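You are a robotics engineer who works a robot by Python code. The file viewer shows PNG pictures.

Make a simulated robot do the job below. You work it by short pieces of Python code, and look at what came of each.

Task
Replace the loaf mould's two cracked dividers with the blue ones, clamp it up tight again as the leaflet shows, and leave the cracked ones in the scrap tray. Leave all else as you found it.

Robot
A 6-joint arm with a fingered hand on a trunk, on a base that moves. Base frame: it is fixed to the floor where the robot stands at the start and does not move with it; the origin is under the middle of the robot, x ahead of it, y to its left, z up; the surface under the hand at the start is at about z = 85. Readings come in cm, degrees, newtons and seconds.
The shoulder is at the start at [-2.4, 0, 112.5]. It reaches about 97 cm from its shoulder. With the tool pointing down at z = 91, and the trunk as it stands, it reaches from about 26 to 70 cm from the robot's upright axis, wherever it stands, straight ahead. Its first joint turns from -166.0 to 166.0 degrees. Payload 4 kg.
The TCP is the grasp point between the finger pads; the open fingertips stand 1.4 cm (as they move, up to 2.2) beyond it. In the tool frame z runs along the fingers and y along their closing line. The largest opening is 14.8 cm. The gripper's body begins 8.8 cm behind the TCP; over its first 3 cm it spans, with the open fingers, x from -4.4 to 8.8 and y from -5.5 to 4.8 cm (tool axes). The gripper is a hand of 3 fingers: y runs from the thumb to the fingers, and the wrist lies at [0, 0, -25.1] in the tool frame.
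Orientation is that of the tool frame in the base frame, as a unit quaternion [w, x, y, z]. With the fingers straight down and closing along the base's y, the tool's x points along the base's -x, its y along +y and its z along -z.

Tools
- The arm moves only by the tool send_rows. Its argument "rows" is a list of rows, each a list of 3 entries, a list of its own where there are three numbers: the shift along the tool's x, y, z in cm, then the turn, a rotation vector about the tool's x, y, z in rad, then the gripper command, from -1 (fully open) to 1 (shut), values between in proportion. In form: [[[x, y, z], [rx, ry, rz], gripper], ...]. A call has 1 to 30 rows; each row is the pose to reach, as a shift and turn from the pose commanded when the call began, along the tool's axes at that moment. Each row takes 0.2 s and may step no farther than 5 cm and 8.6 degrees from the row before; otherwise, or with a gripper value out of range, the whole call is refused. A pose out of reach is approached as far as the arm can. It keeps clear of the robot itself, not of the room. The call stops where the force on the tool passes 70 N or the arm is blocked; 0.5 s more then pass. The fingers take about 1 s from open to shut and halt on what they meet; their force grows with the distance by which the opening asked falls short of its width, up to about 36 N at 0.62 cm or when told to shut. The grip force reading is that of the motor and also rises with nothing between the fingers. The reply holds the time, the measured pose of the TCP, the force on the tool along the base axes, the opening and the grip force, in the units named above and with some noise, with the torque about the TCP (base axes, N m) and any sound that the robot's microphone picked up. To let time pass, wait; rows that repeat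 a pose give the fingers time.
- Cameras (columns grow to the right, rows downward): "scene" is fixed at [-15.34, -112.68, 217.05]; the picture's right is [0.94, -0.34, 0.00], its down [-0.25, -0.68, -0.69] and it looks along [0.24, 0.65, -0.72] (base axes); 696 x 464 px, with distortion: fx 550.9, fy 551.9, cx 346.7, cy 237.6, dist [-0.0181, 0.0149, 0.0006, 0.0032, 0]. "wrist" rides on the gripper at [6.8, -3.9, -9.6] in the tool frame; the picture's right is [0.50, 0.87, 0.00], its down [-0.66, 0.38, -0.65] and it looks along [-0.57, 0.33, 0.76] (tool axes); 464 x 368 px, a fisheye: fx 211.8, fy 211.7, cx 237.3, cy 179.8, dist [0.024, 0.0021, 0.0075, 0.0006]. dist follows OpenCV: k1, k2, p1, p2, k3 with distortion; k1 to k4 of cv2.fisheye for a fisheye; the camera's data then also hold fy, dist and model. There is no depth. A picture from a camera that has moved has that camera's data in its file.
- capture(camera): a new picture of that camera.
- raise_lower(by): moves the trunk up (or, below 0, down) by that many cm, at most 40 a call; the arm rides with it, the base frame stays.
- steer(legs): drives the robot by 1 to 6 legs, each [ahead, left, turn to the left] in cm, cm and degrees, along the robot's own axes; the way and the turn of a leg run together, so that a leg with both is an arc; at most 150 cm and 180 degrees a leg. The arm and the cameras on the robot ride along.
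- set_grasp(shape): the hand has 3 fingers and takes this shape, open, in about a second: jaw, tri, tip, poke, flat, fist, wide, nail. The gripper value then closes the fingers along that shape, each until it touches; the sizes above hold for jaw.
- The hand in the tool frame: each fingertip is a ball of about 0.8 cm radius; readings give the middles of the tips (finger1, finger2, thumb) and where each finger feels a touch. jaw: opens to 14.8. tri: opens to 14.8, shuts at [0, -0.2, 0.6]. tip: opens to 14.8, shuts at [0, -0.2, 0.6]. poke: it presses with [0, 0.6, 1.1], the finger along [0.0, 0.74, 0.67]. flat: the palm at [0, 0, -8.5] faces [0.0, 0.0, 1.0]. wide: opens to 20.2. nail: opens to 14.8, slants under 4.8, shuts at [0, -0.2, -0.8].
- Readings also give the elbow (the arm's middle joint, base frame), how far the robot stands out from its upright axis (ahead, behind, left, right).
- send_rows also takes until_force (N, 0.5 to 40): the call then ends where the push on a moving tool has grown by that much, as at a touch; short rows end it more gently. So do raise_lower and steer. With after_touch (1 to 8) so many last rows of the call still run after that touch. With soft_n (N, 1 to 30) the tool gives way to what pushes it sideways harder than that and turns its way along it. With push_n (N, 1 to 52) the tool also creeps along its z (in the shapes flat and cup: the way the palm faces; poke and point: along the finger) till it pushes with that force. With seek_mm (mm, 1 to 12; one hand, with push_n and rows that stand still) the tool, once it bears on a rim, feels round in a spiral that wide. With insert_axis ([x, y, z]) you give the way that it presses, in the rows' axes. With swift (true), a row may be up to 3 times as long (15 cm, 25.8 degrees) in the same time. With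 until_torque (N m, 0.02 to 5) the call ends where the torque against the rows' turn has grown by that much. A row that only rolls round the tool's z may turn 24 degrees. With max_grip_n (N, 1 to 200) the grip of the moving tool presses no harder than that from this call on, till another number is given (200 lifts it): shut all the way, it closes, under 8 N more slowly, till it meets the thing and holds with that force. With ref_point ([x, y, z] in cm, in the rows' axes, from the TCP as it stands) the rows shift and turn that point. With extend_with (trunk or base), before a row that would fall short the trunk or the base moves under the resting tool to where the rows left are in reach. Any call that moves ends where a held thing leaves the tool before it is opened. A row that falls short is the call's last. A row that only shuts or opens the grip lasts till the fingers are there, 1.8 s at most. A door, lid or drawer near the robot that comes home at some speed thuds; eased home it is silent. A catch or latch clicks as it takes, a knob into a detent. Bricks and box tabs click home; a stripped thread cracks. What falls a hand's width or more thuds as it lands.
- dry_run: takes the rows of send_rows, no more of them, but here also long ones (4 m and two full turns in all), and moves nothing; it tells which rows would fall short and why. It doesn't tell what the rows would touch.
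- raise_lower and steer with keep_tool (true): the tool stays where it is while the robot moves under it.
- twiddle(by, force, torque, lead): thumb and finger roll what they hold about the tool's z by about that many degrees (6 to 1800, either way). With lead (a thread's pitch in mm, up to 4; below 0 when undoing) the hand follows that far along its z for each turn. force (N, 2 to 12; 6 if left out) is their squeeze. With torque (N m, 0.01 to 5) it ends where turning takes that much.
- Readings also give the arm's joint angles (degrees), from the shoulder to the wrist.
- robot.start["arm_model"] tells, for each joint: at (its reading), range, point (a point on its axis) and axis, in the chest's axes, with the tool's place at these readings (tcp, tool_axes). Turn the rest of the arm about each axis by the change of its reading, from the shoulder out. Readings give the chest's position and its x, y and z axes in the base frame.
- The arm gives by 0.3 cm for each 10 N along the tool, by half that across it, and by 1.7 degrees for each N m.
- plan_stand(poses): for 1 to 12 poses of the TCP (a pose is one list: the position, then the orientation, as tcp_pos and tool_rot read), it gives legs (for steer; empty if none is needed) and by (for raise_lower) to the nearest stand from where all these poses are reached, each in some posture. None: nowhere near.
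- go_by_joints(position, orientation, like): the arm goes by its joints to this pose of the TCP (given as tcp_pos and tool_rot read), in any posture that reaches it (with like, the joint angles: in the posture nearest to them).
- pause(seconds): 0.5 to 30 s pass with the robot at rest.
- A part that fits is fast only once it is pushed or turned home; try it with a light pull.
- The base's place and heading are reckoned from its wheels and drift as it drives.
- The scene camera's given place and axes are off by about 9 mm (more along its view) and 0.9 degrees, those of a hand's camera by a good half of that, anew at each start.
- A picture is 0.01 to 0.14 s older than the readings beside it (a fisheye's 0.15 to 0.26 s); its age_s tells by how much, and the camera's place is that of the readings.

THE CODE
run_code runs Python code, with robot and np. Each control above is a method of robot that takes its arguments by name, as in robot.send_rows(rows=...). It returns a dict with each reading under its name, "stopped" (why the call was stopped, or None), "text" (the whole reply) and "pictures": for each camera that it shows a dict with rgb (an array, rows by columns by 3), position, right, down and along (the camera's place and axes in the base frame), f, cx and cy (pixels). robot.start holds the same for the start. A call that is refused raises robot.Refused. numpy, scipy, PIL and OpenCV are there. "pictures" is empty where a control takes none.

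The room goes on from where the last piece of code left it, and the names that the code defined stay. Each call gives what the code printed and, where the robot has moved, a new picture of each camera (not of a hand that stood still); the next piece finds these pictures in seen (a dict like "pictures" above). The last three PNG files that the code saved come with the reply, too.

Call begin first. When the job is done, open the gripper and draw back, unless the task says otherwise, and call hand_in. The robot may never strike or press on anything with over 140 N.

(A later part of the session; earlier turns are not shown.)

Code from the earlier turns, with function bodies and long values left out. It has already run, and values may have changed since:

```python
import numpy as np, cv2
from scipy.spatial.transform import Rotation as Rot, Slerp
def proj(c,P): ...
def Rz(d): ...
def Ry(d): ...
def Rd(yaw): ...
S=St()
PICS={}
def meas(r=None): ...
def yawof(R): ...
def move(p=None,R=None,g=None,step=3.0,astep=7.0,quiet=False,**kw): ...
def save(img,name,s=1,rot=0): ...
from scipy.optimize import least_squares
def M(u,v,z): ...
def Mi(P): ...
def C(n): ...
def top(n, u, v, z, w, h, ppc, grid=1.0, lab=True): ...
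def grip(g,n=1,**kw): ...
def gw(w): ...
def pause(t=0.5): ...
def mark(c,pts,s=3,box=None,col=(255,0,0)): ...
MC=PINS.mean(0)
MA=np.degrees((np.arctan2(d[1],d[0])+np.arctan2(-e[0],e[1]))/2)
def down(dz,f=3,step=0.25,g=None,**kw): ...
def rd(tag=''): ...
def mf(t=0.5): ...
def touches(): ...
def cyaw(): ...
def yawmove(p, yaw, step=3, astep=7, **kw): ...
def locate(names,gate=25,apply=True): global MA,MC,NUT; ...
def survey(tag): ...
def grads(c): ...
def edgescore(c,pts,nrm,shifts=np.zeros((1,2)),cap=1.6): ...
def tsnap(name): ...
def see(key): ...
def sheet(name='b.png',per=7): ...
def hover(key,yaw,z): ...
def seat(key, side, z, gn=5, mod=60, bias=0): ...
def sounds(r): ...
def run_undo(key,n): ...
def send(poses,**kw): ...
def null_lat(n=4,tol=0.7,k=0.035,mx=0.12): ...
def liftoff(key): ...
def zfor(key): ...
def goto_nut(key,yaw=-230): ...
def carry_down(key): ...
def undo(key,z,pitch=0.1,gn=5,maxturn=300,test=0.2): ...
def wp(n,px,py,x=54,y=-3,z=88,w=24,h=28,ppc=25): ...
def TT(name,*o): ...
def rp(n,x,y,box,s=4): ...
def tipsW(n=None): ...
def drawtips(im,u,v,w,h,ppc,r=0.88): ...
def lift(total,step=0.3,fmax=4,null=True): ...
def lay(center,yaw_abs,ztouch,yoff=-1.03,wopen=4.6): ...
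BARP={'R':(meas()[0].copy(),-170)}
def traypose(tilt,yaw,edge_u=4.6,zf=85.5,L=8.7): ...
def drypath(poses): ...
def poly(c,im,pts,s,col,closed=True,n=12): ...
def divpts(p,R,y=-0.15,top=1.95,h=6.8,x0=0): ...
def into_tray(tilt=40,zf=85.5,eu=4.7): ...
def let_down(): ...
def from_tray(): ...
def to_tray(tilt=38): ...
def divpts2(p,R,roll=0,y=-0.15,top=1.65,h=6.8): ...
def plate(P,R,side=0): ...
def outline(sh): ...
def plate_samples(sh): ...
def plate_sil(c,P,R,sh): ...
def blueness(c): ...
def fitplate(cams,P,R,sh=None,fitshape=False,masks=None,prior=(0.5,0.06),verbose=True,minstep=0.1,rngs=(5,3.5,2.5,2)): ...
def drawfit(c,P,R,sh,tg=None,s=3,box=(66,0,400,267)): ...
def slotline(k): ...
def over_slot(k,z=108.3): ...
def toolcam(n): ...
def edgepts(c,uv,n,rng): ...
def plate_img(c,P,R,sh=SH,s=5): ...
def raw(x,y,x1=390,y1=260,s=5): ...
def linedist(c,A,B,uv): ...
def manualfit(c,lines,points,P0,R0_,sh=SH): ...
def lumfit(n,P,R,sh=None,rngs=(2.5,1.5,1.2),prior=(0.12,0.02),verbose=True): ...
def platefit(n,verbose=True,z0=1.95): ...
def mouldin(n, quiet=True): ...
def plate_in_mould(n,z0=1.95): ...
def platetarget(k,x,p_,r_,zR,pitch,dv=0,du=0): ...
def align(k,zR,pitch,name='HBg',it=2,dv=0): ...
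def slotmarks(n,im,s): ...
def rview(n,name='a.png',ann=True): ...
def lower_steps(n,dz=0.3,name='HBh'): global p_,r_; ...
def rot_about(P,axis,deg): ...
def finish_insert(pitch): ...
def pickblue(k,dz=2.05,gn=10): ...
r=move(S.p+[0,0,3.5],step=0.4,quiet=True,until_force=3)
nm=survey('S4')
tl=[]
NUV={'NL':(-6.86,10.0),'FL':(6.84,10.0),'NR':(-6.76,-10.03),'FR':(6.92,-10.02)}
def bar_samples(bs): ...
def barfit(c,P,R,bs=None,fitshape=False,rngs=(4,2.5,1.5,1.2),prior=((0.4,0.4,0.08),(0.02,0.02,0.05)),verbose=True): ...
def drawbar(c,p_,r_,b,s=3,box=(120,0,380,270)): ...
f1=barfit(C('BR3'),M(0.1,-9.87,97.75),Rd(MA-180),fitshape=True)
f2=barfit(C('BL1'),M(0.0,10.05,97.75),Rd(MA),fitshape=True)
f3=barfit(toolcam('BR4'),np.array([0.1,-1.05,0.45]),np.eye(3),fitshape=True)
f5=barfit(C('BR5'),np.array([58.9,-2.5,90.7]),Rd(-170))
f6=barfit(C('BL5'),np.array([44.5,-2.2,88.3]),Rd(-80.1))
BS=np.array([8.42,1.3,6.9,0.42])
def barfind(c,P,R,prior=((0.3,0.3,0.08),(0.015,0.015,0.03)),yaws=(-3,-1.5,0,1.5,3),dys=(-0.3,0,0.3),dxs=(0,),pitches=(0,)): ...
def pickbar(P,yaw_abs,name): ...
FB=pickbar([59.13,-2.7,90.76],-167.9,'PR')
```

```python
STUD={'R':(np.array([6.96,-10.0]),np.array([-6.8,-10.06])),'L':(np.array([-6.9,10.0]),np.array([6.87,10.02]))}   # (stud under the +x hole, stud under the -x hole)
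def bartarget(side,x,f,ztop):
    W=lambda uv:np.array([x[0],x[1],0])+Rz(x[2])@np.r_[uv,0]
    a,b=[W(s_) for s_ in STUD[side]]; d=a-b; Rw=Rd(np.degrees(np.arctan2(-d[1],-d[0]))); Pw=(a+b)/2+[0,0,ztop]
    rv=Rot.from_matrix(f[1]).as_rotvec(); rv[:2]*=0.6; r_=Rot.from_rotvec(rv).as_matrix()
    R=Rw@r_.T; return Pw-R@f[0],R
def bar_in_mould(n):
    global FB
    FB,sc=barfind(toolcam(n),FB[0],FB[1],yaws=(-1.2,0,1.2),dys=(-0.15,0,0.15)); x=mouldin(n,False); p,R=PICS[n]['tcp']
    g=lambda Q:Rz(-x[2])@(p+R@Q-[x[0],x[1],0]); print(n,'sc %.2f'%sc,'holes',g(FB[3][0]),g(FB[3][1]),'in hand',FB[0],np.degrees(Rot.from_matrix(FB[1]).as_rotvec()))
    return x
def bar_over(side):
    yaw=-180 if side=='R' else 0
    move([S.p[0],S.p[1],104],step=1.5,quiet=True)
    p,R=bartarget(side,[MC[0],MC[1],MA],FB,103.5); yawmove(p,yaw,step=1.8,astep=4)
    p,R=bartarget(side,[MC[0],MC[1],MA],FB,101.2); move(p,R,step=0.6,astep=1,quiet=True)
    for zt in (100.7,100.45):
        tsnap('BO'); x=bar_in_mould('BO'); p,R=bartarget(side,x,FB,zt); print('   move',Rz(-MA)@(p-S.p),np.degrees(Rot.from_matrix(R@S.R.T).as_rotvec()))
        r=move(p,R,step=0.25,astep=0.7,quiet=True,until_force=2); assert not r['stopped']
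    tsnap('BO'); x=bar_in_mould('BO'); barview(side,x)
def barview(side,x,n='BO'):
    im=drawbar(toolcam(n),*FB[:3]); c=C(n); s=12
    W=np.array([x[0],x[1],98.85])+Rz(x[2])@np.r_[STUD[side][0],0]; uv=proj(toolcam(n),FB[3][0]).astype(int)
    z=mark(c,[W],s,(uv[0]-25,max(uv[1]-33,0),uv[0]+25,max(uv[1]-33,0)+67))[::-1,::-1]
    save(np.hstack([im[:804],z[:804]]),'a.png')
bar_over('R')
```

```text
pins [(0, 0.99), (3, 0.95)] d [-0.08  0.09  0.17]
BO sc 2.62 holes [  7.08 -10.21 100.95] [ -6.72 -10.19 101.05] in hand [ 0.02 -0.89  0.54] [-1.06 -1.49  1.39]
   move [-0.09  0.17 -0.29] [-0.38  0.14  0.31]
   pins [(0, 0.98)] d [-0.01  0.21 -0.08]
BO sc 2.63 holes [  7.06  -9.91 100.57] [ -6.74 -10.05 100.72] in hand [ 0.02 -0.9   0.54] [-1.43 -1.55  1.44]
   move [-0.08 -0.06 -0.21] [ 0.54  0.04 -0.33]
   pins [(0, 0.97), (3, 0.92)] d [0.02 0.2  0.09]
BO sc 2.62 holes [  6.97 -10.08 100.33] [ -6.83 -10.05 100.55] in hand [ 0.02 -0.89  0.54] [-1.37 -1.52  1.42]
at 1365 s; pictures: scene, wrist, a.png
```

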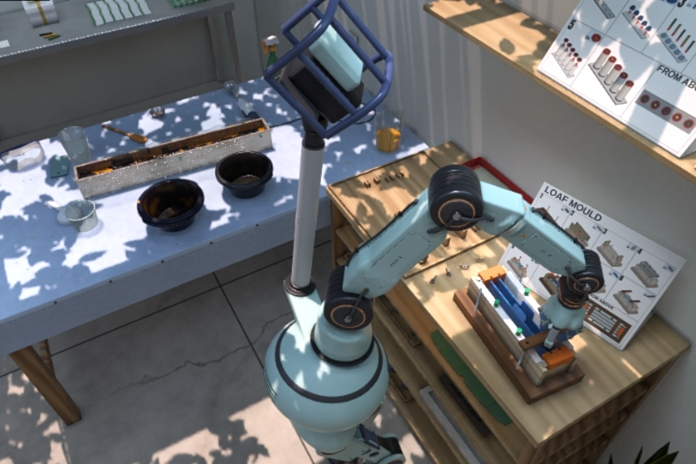

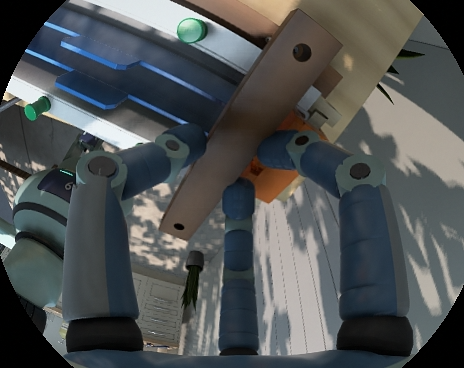

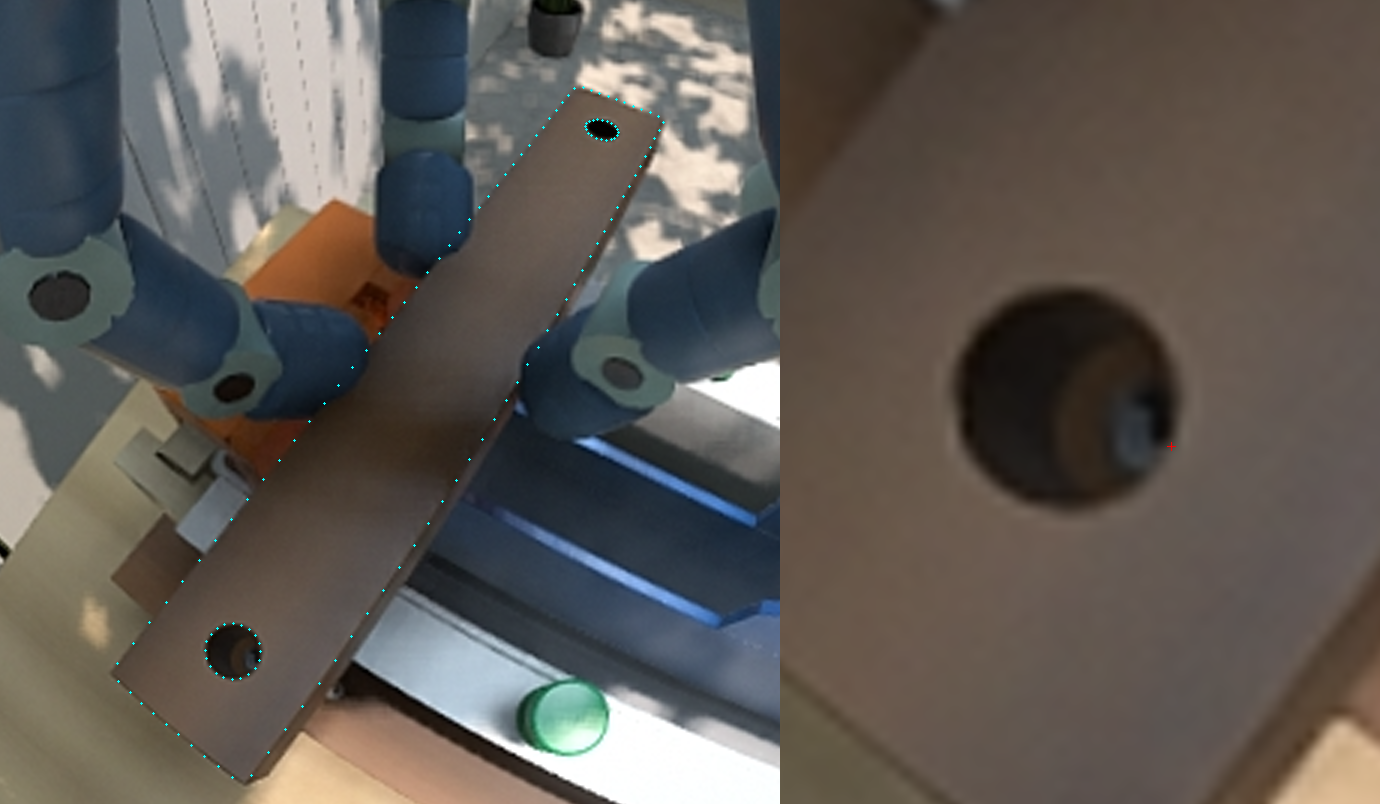

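```python
import inspect
print(S.p, cyaw(), S.g)
```

```text
[ 58.59 -54.58 100.96] -178.62652107418543 1.0
at 1365 s; pictures: none, as the robot has not moved
```

```python
rd('start')
r=down(1.0,2.5,0.1); print(r['stopped']); rd('d1'); print(mf())
tsnap('BO2'); x=bar_in_mould('BO2'); barview('R',x,'BO2')
```

```text
start t=1364.7 uvz [  0.11 -10.77 100.96] yaw -178.6 F [0.26, -0.22, -0.23] T [-0.03, 0.0, -0.01] w 3.46 ff 5.9 tips [[1.7, 1.0, 0.37], [-1.49, 0.83, 0.39], [-0.06, -2.8, 0.62]] touch [[1.65, 0.4, 0.3], [-1.52, 0.26, 0.44], [0.04, -2.22, 0.65]] stop None []
None
d1 t=1367.0 uvz [  0.28 -10.73  99.96] yaw -178.6 F [-0.7, -0.1, -1.5] T [-0.01, 0.0, 0.01] w 3.46 ff 6.4 tips [[1.7, 1.0, 0.37], [-1.49, 0.83, 0.39], [-0.06, -2.8, 0.62]] touch [[1.71, 0.4, 0.41], [-1.49, 0.29, 0.43], [0.01, -2.25, 0.54]] stop None []
[-0.24 -0.25 -0.37]
   pins [(0, 0.98)] d [ 0.17  0.2  -0.14]
BO2 sc 2.56 holes [  7.04 -10.    99.33] [ -6.76 -10.02  99.57] in hand [ 0.02 -0.89  0.54] [-1.24 -1.58  1.45]
at 1368 s; pictures: scene, wrist, a.png
```

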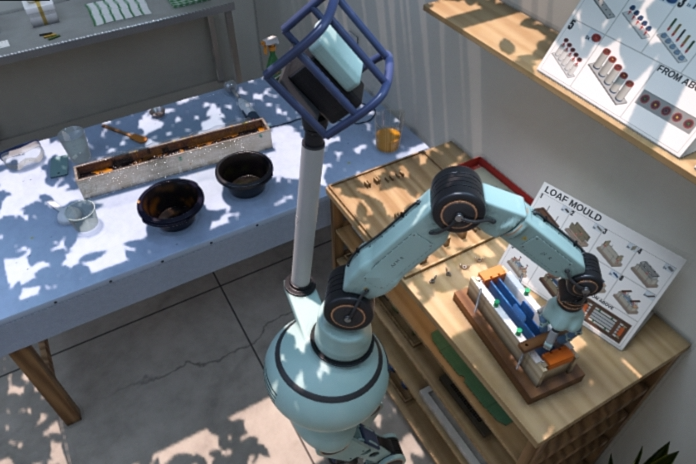

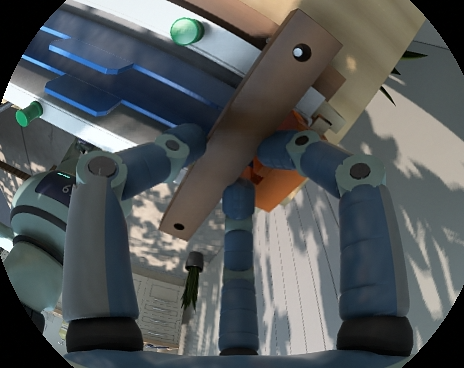

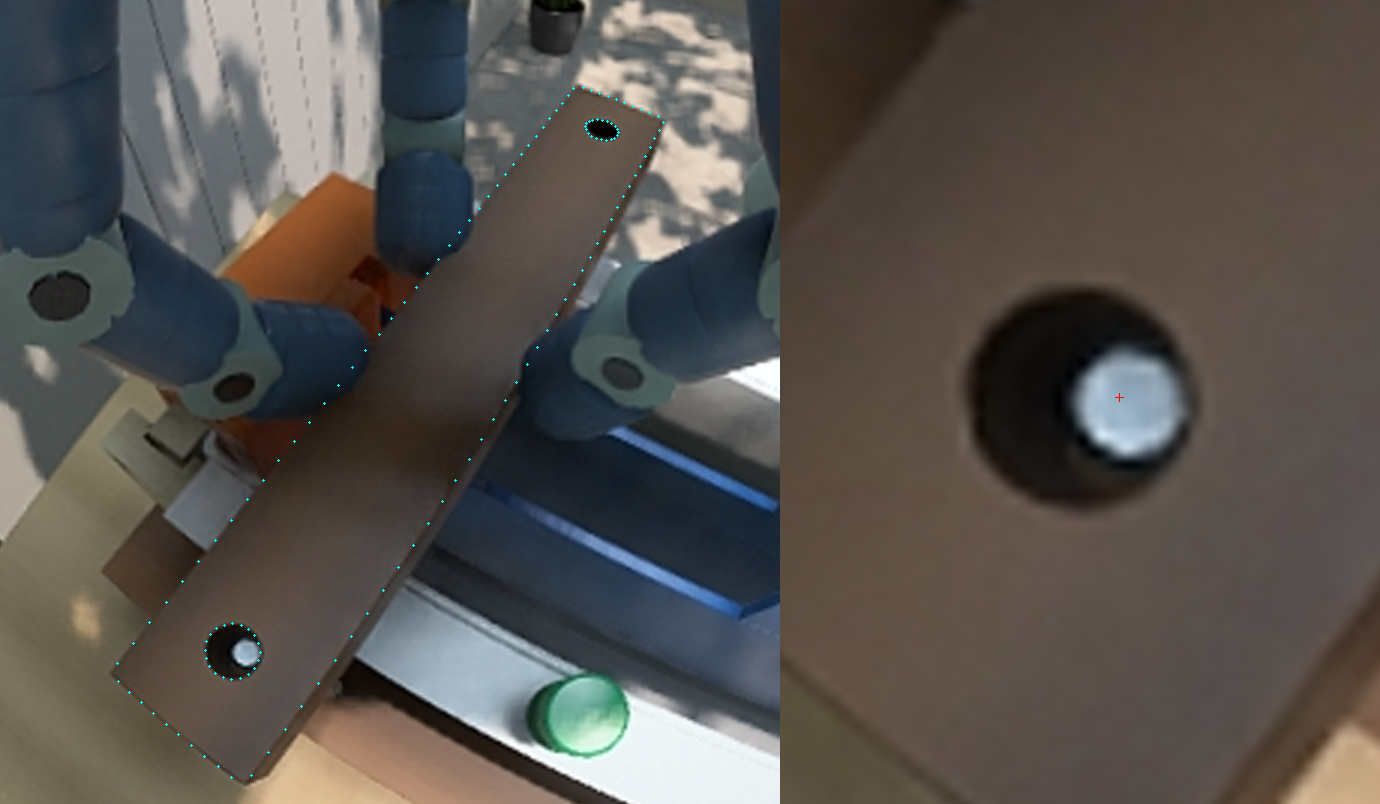

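```python
r=down(1.0,2.5,0.1); print(r['stopped']); rd('d2'); print(mf())
if not r['stopped']:
    null_lat(2)
    r=down(1.0,2.5,0.08); print(r['stopped']); rd('d3'); print(mf())
tsnap('BO2'); x=bar_in_mould('BO2'); barview('R',x,'BO2')
```

```text
None
d2 t=1370.4 uvz [  0.06 -10.86  99.05] yaw -178.6 F [-0.1, -0.3, -1.2] T [-0.01, 0.01, 0.03] w 3.46 ff 6.1 tips [[1.7, 1.0, 0.37], [-1.49, 0.83, 0.39], [-0.06, -2.8, 0.62]] touch [[1.74, 0.44, 0.34], [-1.46, 0.27, 0.39], [-0.05, -2.24, 0.64]] stop None []
[-0.14 -0.1  -0.58]
stopped in row 12: the force on the tool changed by as much as was asked; the commanded pose now lies on the row's line, as far along as the tool got
d3 t=1374.3 uvz [  0.19 -10.94  98.33] yaw -178.6 F [0.3, 0.3, 0.3] T [0.04, -0.02, 0.01] w 3.46 ff 5.6 tips [[1.7, 1.0, 0.37], [-1.49, 0.83, 0.39], [-0.06, -2.8, 0.62]] touch [[1.7, 0.35, 0.33], [-1.51, 0.3, 0.32], [-0.02, -2.25, 0.64]] stop stopped in row 12: the force on the tool changed by as much as was asked; the commanded pose now lies on the row's line, as far along as the tool got []
[ 0.   -0.18  0.73]
   pins [(0, 0.91), (3, 0.98)] d [0.08 0.08 0.19]
BO2 sc 2.07 holes [  6.98 -10.16  97.76] [ -6.82 -10.09  97.86] in hand [ 0.02 -0.89  0.54] [-0.93 -1.03  1.5 ]
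at 1375 s; pictures: scene, wrist, a.png
```

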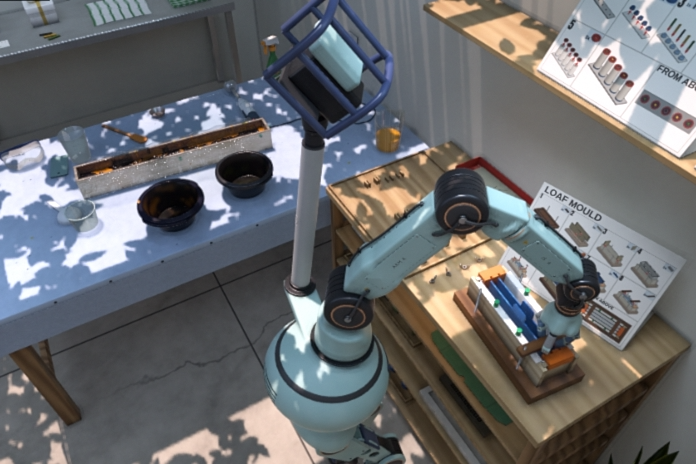

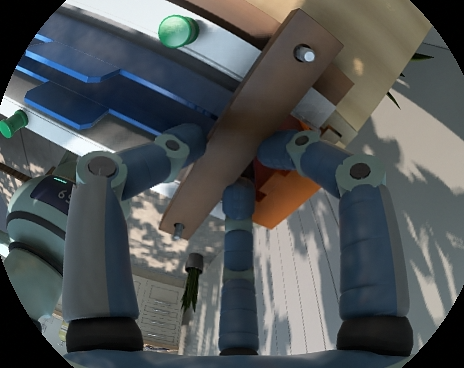

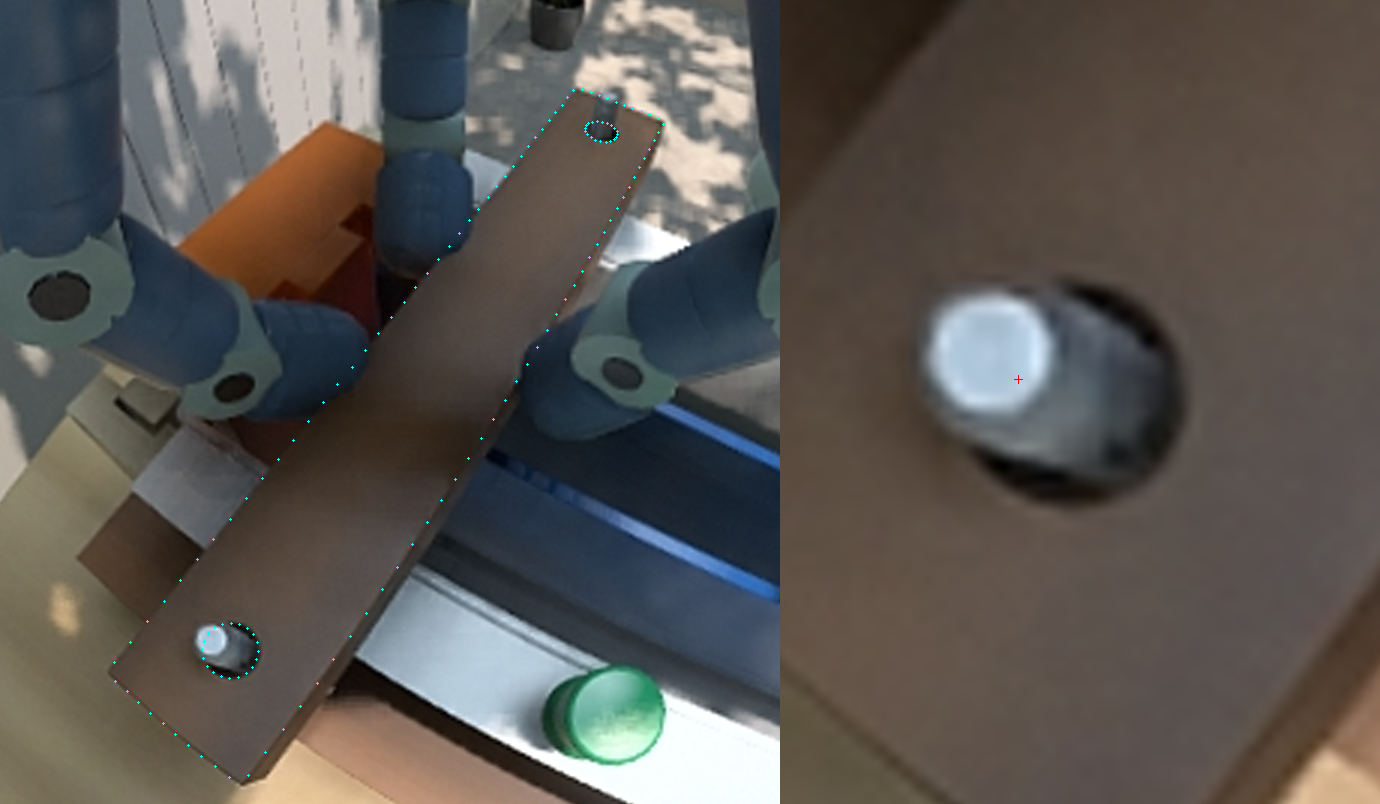

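```python
r=down(0.2,3,0.04); print(r['stopped']); rd('press'); print(mf())
p0=S.p.copy(); dv=Rz(MA)@np.array([0,1,0.])
send([(p0+dv*s+[0,0,0.05],S.R,gw(w)) for s,w in ((0,3.7),(0.05,3.85),(0.1,4.0),(0.15,4.1),(0.2,4.2),(0.2,4.2))]); pause(0.5); rd('open')
lift(2.4,0.6,null=False); move(S.p+[0,0,3.5],quiet=True); tsnap('R_done'); rd()
```

```text
stopped in row 5: the force on the tool changed by as much as was asked; the commanded pose now lies on the row's line, as far along as the tool got
press t=1377.0 uvz [  0.19 -10.9   98.3 ] yaw -178.6 F [-0.8, 0.6, 2.0] T [0.04, 0.02, 0.01] w 3.49 ff 6.2 tips [[1.7, 1.0, 0.37], [-1.49, 0.83, 0.39], [-0.06, -2.8, 0.62]] touch [[1.83, 0.35, 0.4], [-1.49, 0.34, 0.42], [0.02, -2.28, 0.63]] stop stopped in row 5: the force on the tool changed by as much as was asked; the commanded pose now lies on the row's line, as far along as the tool got []
[-0.01  0.37  1.12]
open t=1380.0 uvz [  0.07 -10.62  98.35] yaw -178.6 F [0.14, -1.33, 0.15] T [0.01, -0.01, -0.01] w 3.99 ff 0.1 tips [[2.07, 1.34, 0.43], [-1.92, 1.14, 0.39], [0.01, -2.92, 0.53]] touch [[2.1, 0.51, 0.33], [-1.9, 0.39, 0.4], None] stop None []
0.6 [-0.08 -0.32  0.15] [0.01, -0.01, 0.02] 4.02 [2.41 2.03 2.92]
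1.2 [ 0.06 -0.24 -0.07] [0.01, -0.01, -0.03] 4.23 [2.87 2.84 2.92]
1.8 [ 0.1  -0.1   0.04] [0.01, -0.01, -0.02] 4.23 [2.87 2.84 2.92]
2.4 [0.   0.32 0.26] [0.0, 0.02, 0.02] 4.23 [2.87 2.84 2.92]
 t=1385.7 uvz [  0.02 -10.64 104.09] yaw -178.5 F [-0.17, -0.38, -0.49] T [0.05, 0.0, 0.02] w 4.23 ff 0.1 tips [[2.47, 1.46, 0.63], [-2.48, 1.38, 0.63], [0.01, -2.92, 0.53]] touch None stop None []
at 1386 s; pictures: scene, wrist
```

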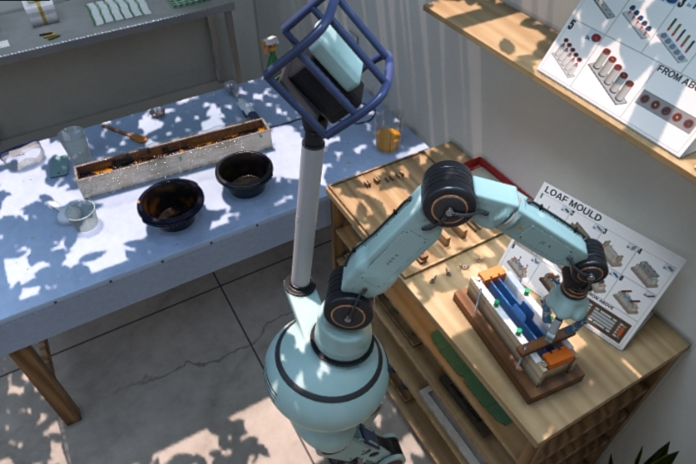

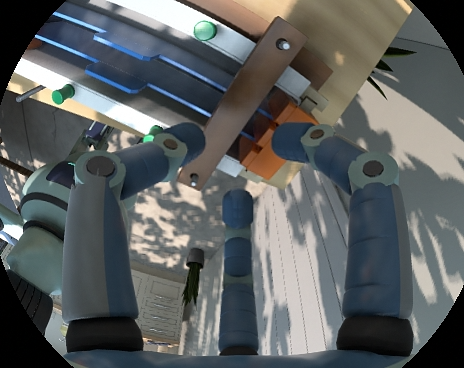

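```python
print(BARP)
P=np.array([44.6,-2.2,88.35]); R=Rd(-79); p=P+R@[0,0.7,0]
move([S.p[0],S.p[1],106],quiet=True); grip(gw(4.4),max_grip_n=6)
yawmove([p[0],p[1],104],-79-MA); move(p+[0,0,3.5],R,step=2,quiet=True); tsnap('PL')
f,sc=barfind(C('PL'),P,R,prior=((0.3,0.3,0.04),(0.004,0.004,0.03)),dxs=(-0.2,0.2)); print(f[0],yawof(f[1]),sc)
save(drawbar(C('PL'),*f[:3],s=2),'b.png')
```

```text
{'R': (array([58.93, -3.68, 91.14]), -170), 'L': (array([45.59, -2.04, 88.77]), -80.1)}
[44.63 -2.   88.37] -78.62768227930022 2.512477054927273
at 1393 s; pictures: scene, wrist, b.png
```

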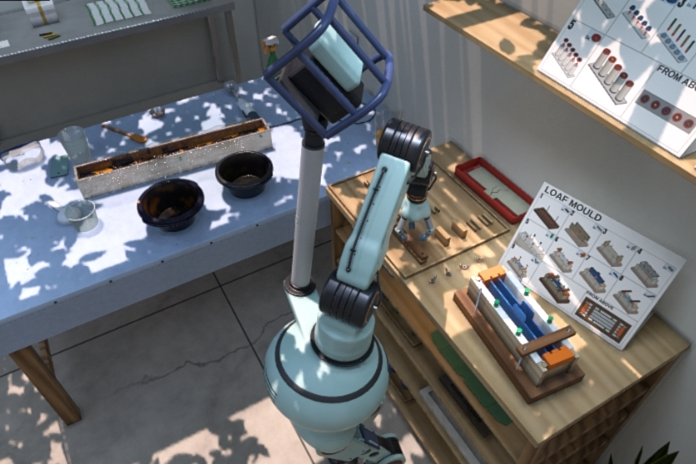

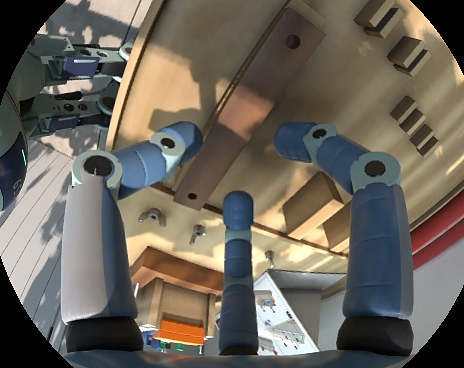

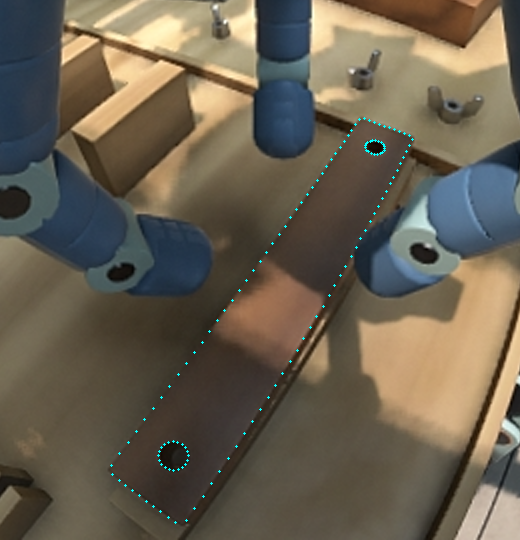

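```python
FB=pickbar([44.63,-2.0,88.37],-78.6,'PL')
```

```text
[44.7  -1.95 88.47] -78.63381307656951 2.4713909995819883
None
down t=1401.9 uvz [-9.9  42.59 88.82] yaw -82.2 F [0.4, 0.0, 0.5] T [0.02, 0.01, 0.03] w 4.49 ff 0.0 tips [[2.59, 1.54, 0.58], [-2.68, 1.53, 0.61], [0.0, -3.08, 0.59]] touch None stop None []
grip t=1404.5 uvz [-9.89 42.61 88.81] yaw -82.2 F [0.27, 0.17, 0.1] T [0.01, 0.01, 0.01] w 3.32 ff 6.6 tips [[1.62, 1.18, 0.42], [-1.62, 1.03, 0.34], [-0.07, -2.59, 0.61]] touch [[1.62, 0.49, 0.4], [-1.4, 0.5, 0.53], [0.01, -2.11, 0.61]] stop None []
0.4 [-0.02  0.   -0.63] [0.02, -0.04, 0.0] 3.38 [1.96 1.92 2.59]
0.8 [-0.31  0.05 -0.27] [0.02, 0.0, -0.01] 3.38 [1.96 1.92 2.59]
1.2 [-0.06 -0.09 -0.12] [0.03, -0.04, -0.01] 3.38 [1.96 1.92 2.59]
 t=1410.3 uvz [-9.79 42.65 93.03] yaw -82.2 F [0.31, 0.0, -0.45] T [0.01, -0.03, 0.04] w 3.32 ff 5.6 tips [[1.62, 1.11, 0.33], [-1.62, 1.03, 0.34], [-0.07, -2.59, 0.61]] touch [[1.59, 0.56, 0.4], [-1.51, 0.56, 0.45], [-0.01, -2.1, 0.63]] stop None []
[ 0.14 -0.75  0.48] [-2.84 -0.53  0.14] [array([ 7.04, -0.74,  0.55]), array([-6.76, -0.77,  0.42])] 2.5704646653423517
at 1410 s; pictures: scene, wrist, b.png, a.png
```

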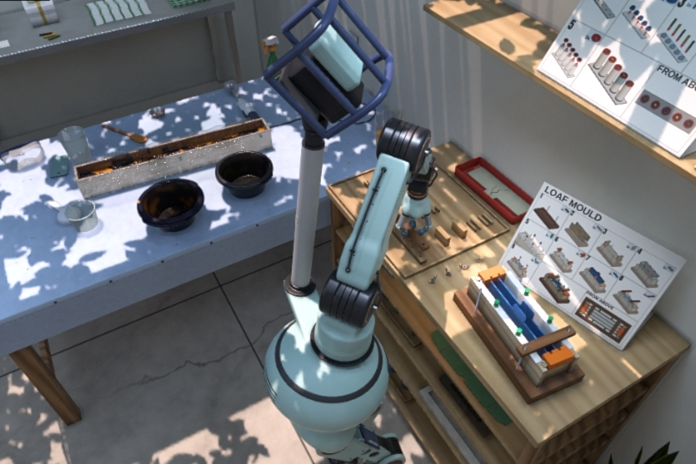

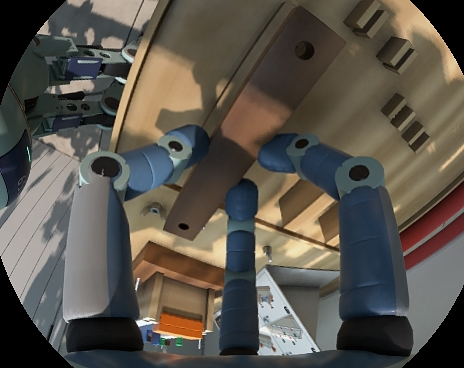

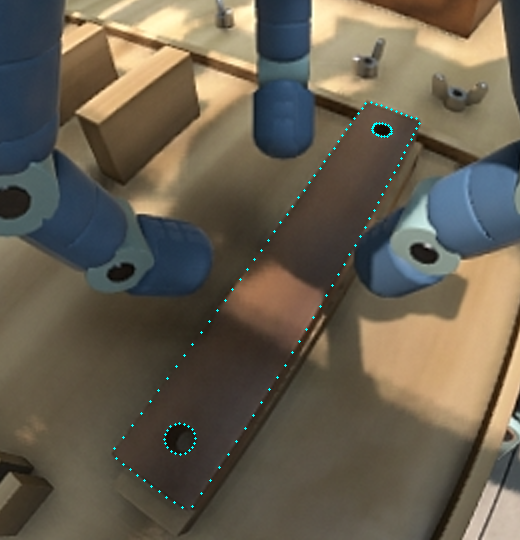

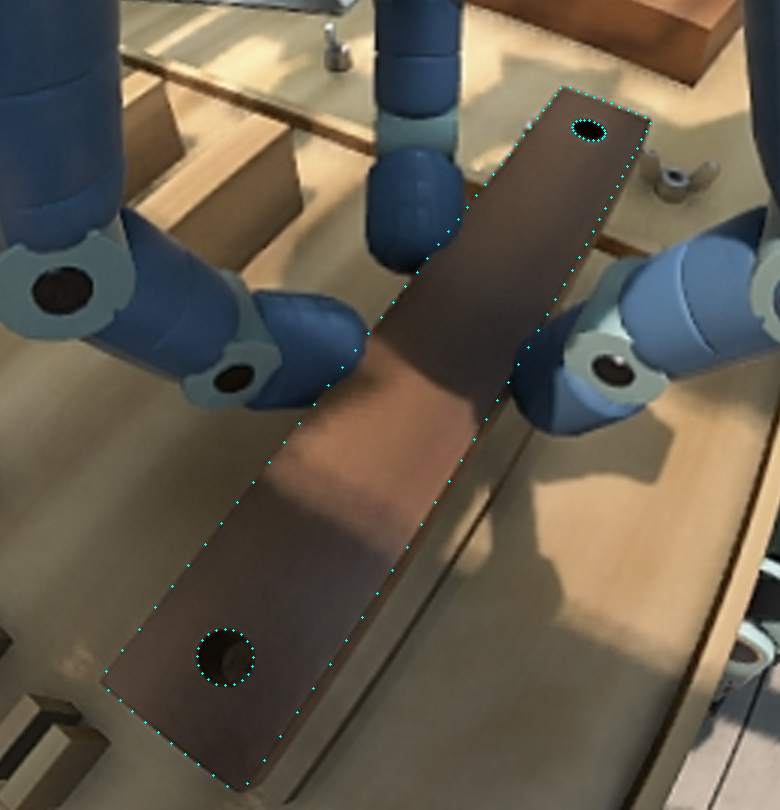

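```python
bar_over('L'); rd()
```

```text
pins [(0, 1.02), (3, 1.02)] d [-0.05 -0.2   0.08]
BO sc 2.84 holes [ -6.72  10.06 101.3 ] [  7.08  10.11 101.22] in hand [ 0.14 -0.76  0.47] [-3.44 -0.07  0.14]
   move [-0.2  -0.07 -0.57] [-0.22 -0.37 -0.15]
   pins [(0, 0.99), (3, 1.05)] d [-0.1  -0.05  0.12]
BO sc 2.84 holes [ -6.86   9.95 100.51] [  6.94  10.01 100.66] in hand [ 0.16 -0.75  0.51] [-3.39 -0.43  0.12]
   move [-0.05  0.03 -0.14] [-0.11  0.42 -0.15]
   pins [(0, 1.02), (3, 1.03)] d [-0.04 -0.04  0.1 ]
BO sc 2.78 holes [ -6.98   9.99 100.54] [  6.82  10.04 100.52] in hand [ 0.16 -0.75  0.52] [-3.21 -0.47  0.15]
 t=1421.4 uvz [  0.01  10.75 101.02] yaw 0.5 F [-0.13, -0.15, -0.78] T [0.01, 0.01, 0.03] w 3.33 ff 6.7 tips [[1.47, 1.1, 0.4], [-1.62, 1.03, 0.34], [0.14, -2.69, 0.59]] touch [[1.54, 0.47, 0.43], [-1.53, 0.49, 0.41], [0.03, -2.09, 0.54]] stop None []
at 1421 s; pictures: scene, wrist, a.png
```

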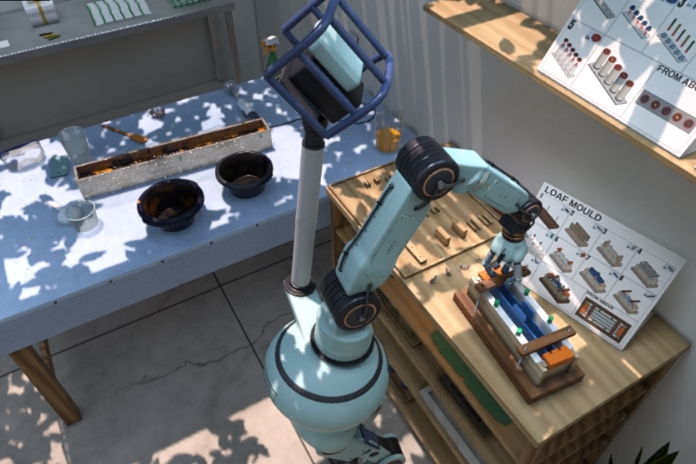

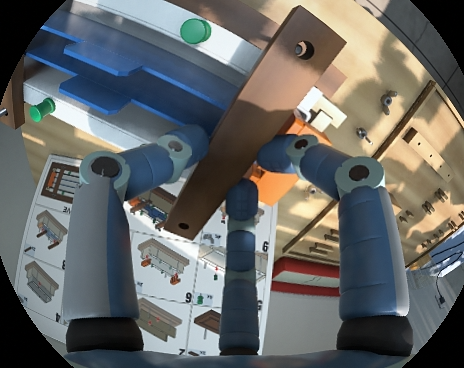

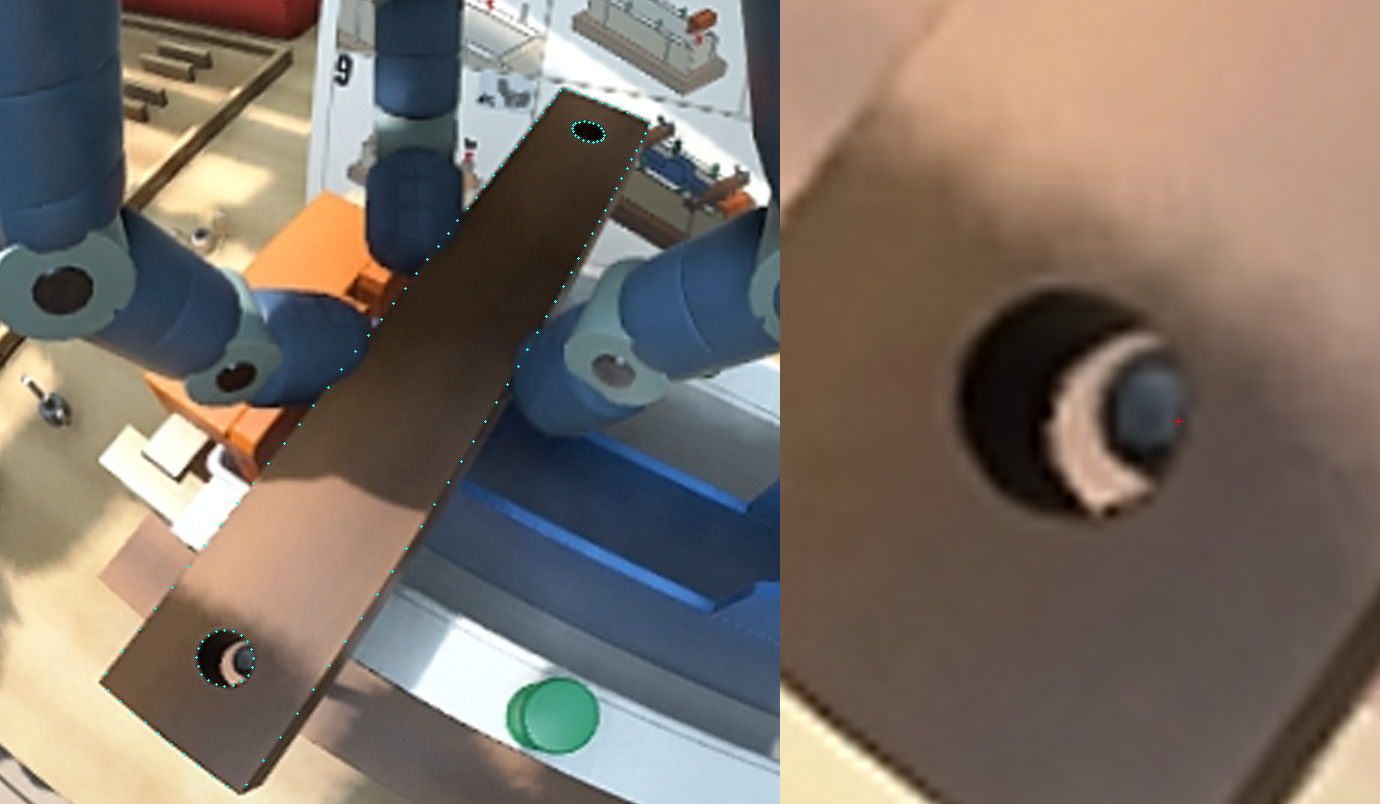

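```python
r=down(1.0,2.5,0.1); print(r['stopped']); rd('d1'); print(mf())
if not r['stopped']:
    null_lat(2); r=down(1.0,2.5,0.1); print(r['stopped']); rd('d2'); print(mf())
if not r['stopped']:
    null_lat(2)
    r=down(1.0,2.5,0.08); print(r['stopped']); rd('d3'); print(mf())
tsnap('BO2'); x=bar_in_mould('BO2'); barview('L',x,'BO2')
```

```text
None
d1 t=1423.7 uvz [ 0.01 10.7  99.93] yaw 0.5 F [-0.5, 0.5, -1.0] T [0.01, 0.02, -0.02] w 3.33 ff 6.3 tips [[1.47, 1.1, 0.4], [-1.62, 1.03, 0.34], [0.14, -2.69, 0.59]] touch [[1.44, 0.55, 0.34], [-1.49, 0.54, 0.42], [-0.02, -2.12, 0.56]] stop None []
[ 0.21  0.26 -0.44]
None
d2 t=1427.1 uvz [-0.02 10.68 98.86] yaw 0.5 F [0.1, 0.8, -0.6] T [0.0, -0.01, -0.01] w 3.33 ff 6.2 tips [[1.47, 1.1, 0.4], [-1.62, 1.03, 0.34], [0.14, -2.69, 0.59]] touch [[1.52, 0.56, 0.44], [-1.56, 0.52, 0.37], [-0.05, -2.09, 0.62]] stop None []
[ 0.14  0.23 -0.87]
stopped in row 13: the force on the tool changed by as much as was asked; the commanded pose now lies on the row's line, as far along as the tool got
d3 t=1431.1 uvz [ 0.03 10.88 98.24] yaw 0.5 F [1.2, 0.0, 0.4] T [-0.01, -0.06, 0.0] w 3.33 ff 6.2 tips [[1.47, 1.1, 0.4], [-1.39, 1.11, 0.37], [0.02, -2.54, 0.57]] touch [[1.52, 0.55, 0.38], [-1.4, 0.53, 0.39], [0.05, -2.13, 0.6]] stop stopped in row 13: the force on the tool changed by as much as was asked; the commanded pose now lies on the row's line, as far along as the tool got []
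[-0.02  0.18  0.69]
   pins [(0, 0.97), (3, 1.02)] d [-0.08  0.05  0.1 ]
BO2 sc 2.04 holes [-6.94 10.01 97.74] [ 6.86 10.05 97.86] in hand [ 0.16 -0.77  0.47] [-3.04 -1.04  0.21]
at 1432 s; pictures: scene, wrist, a.png
```

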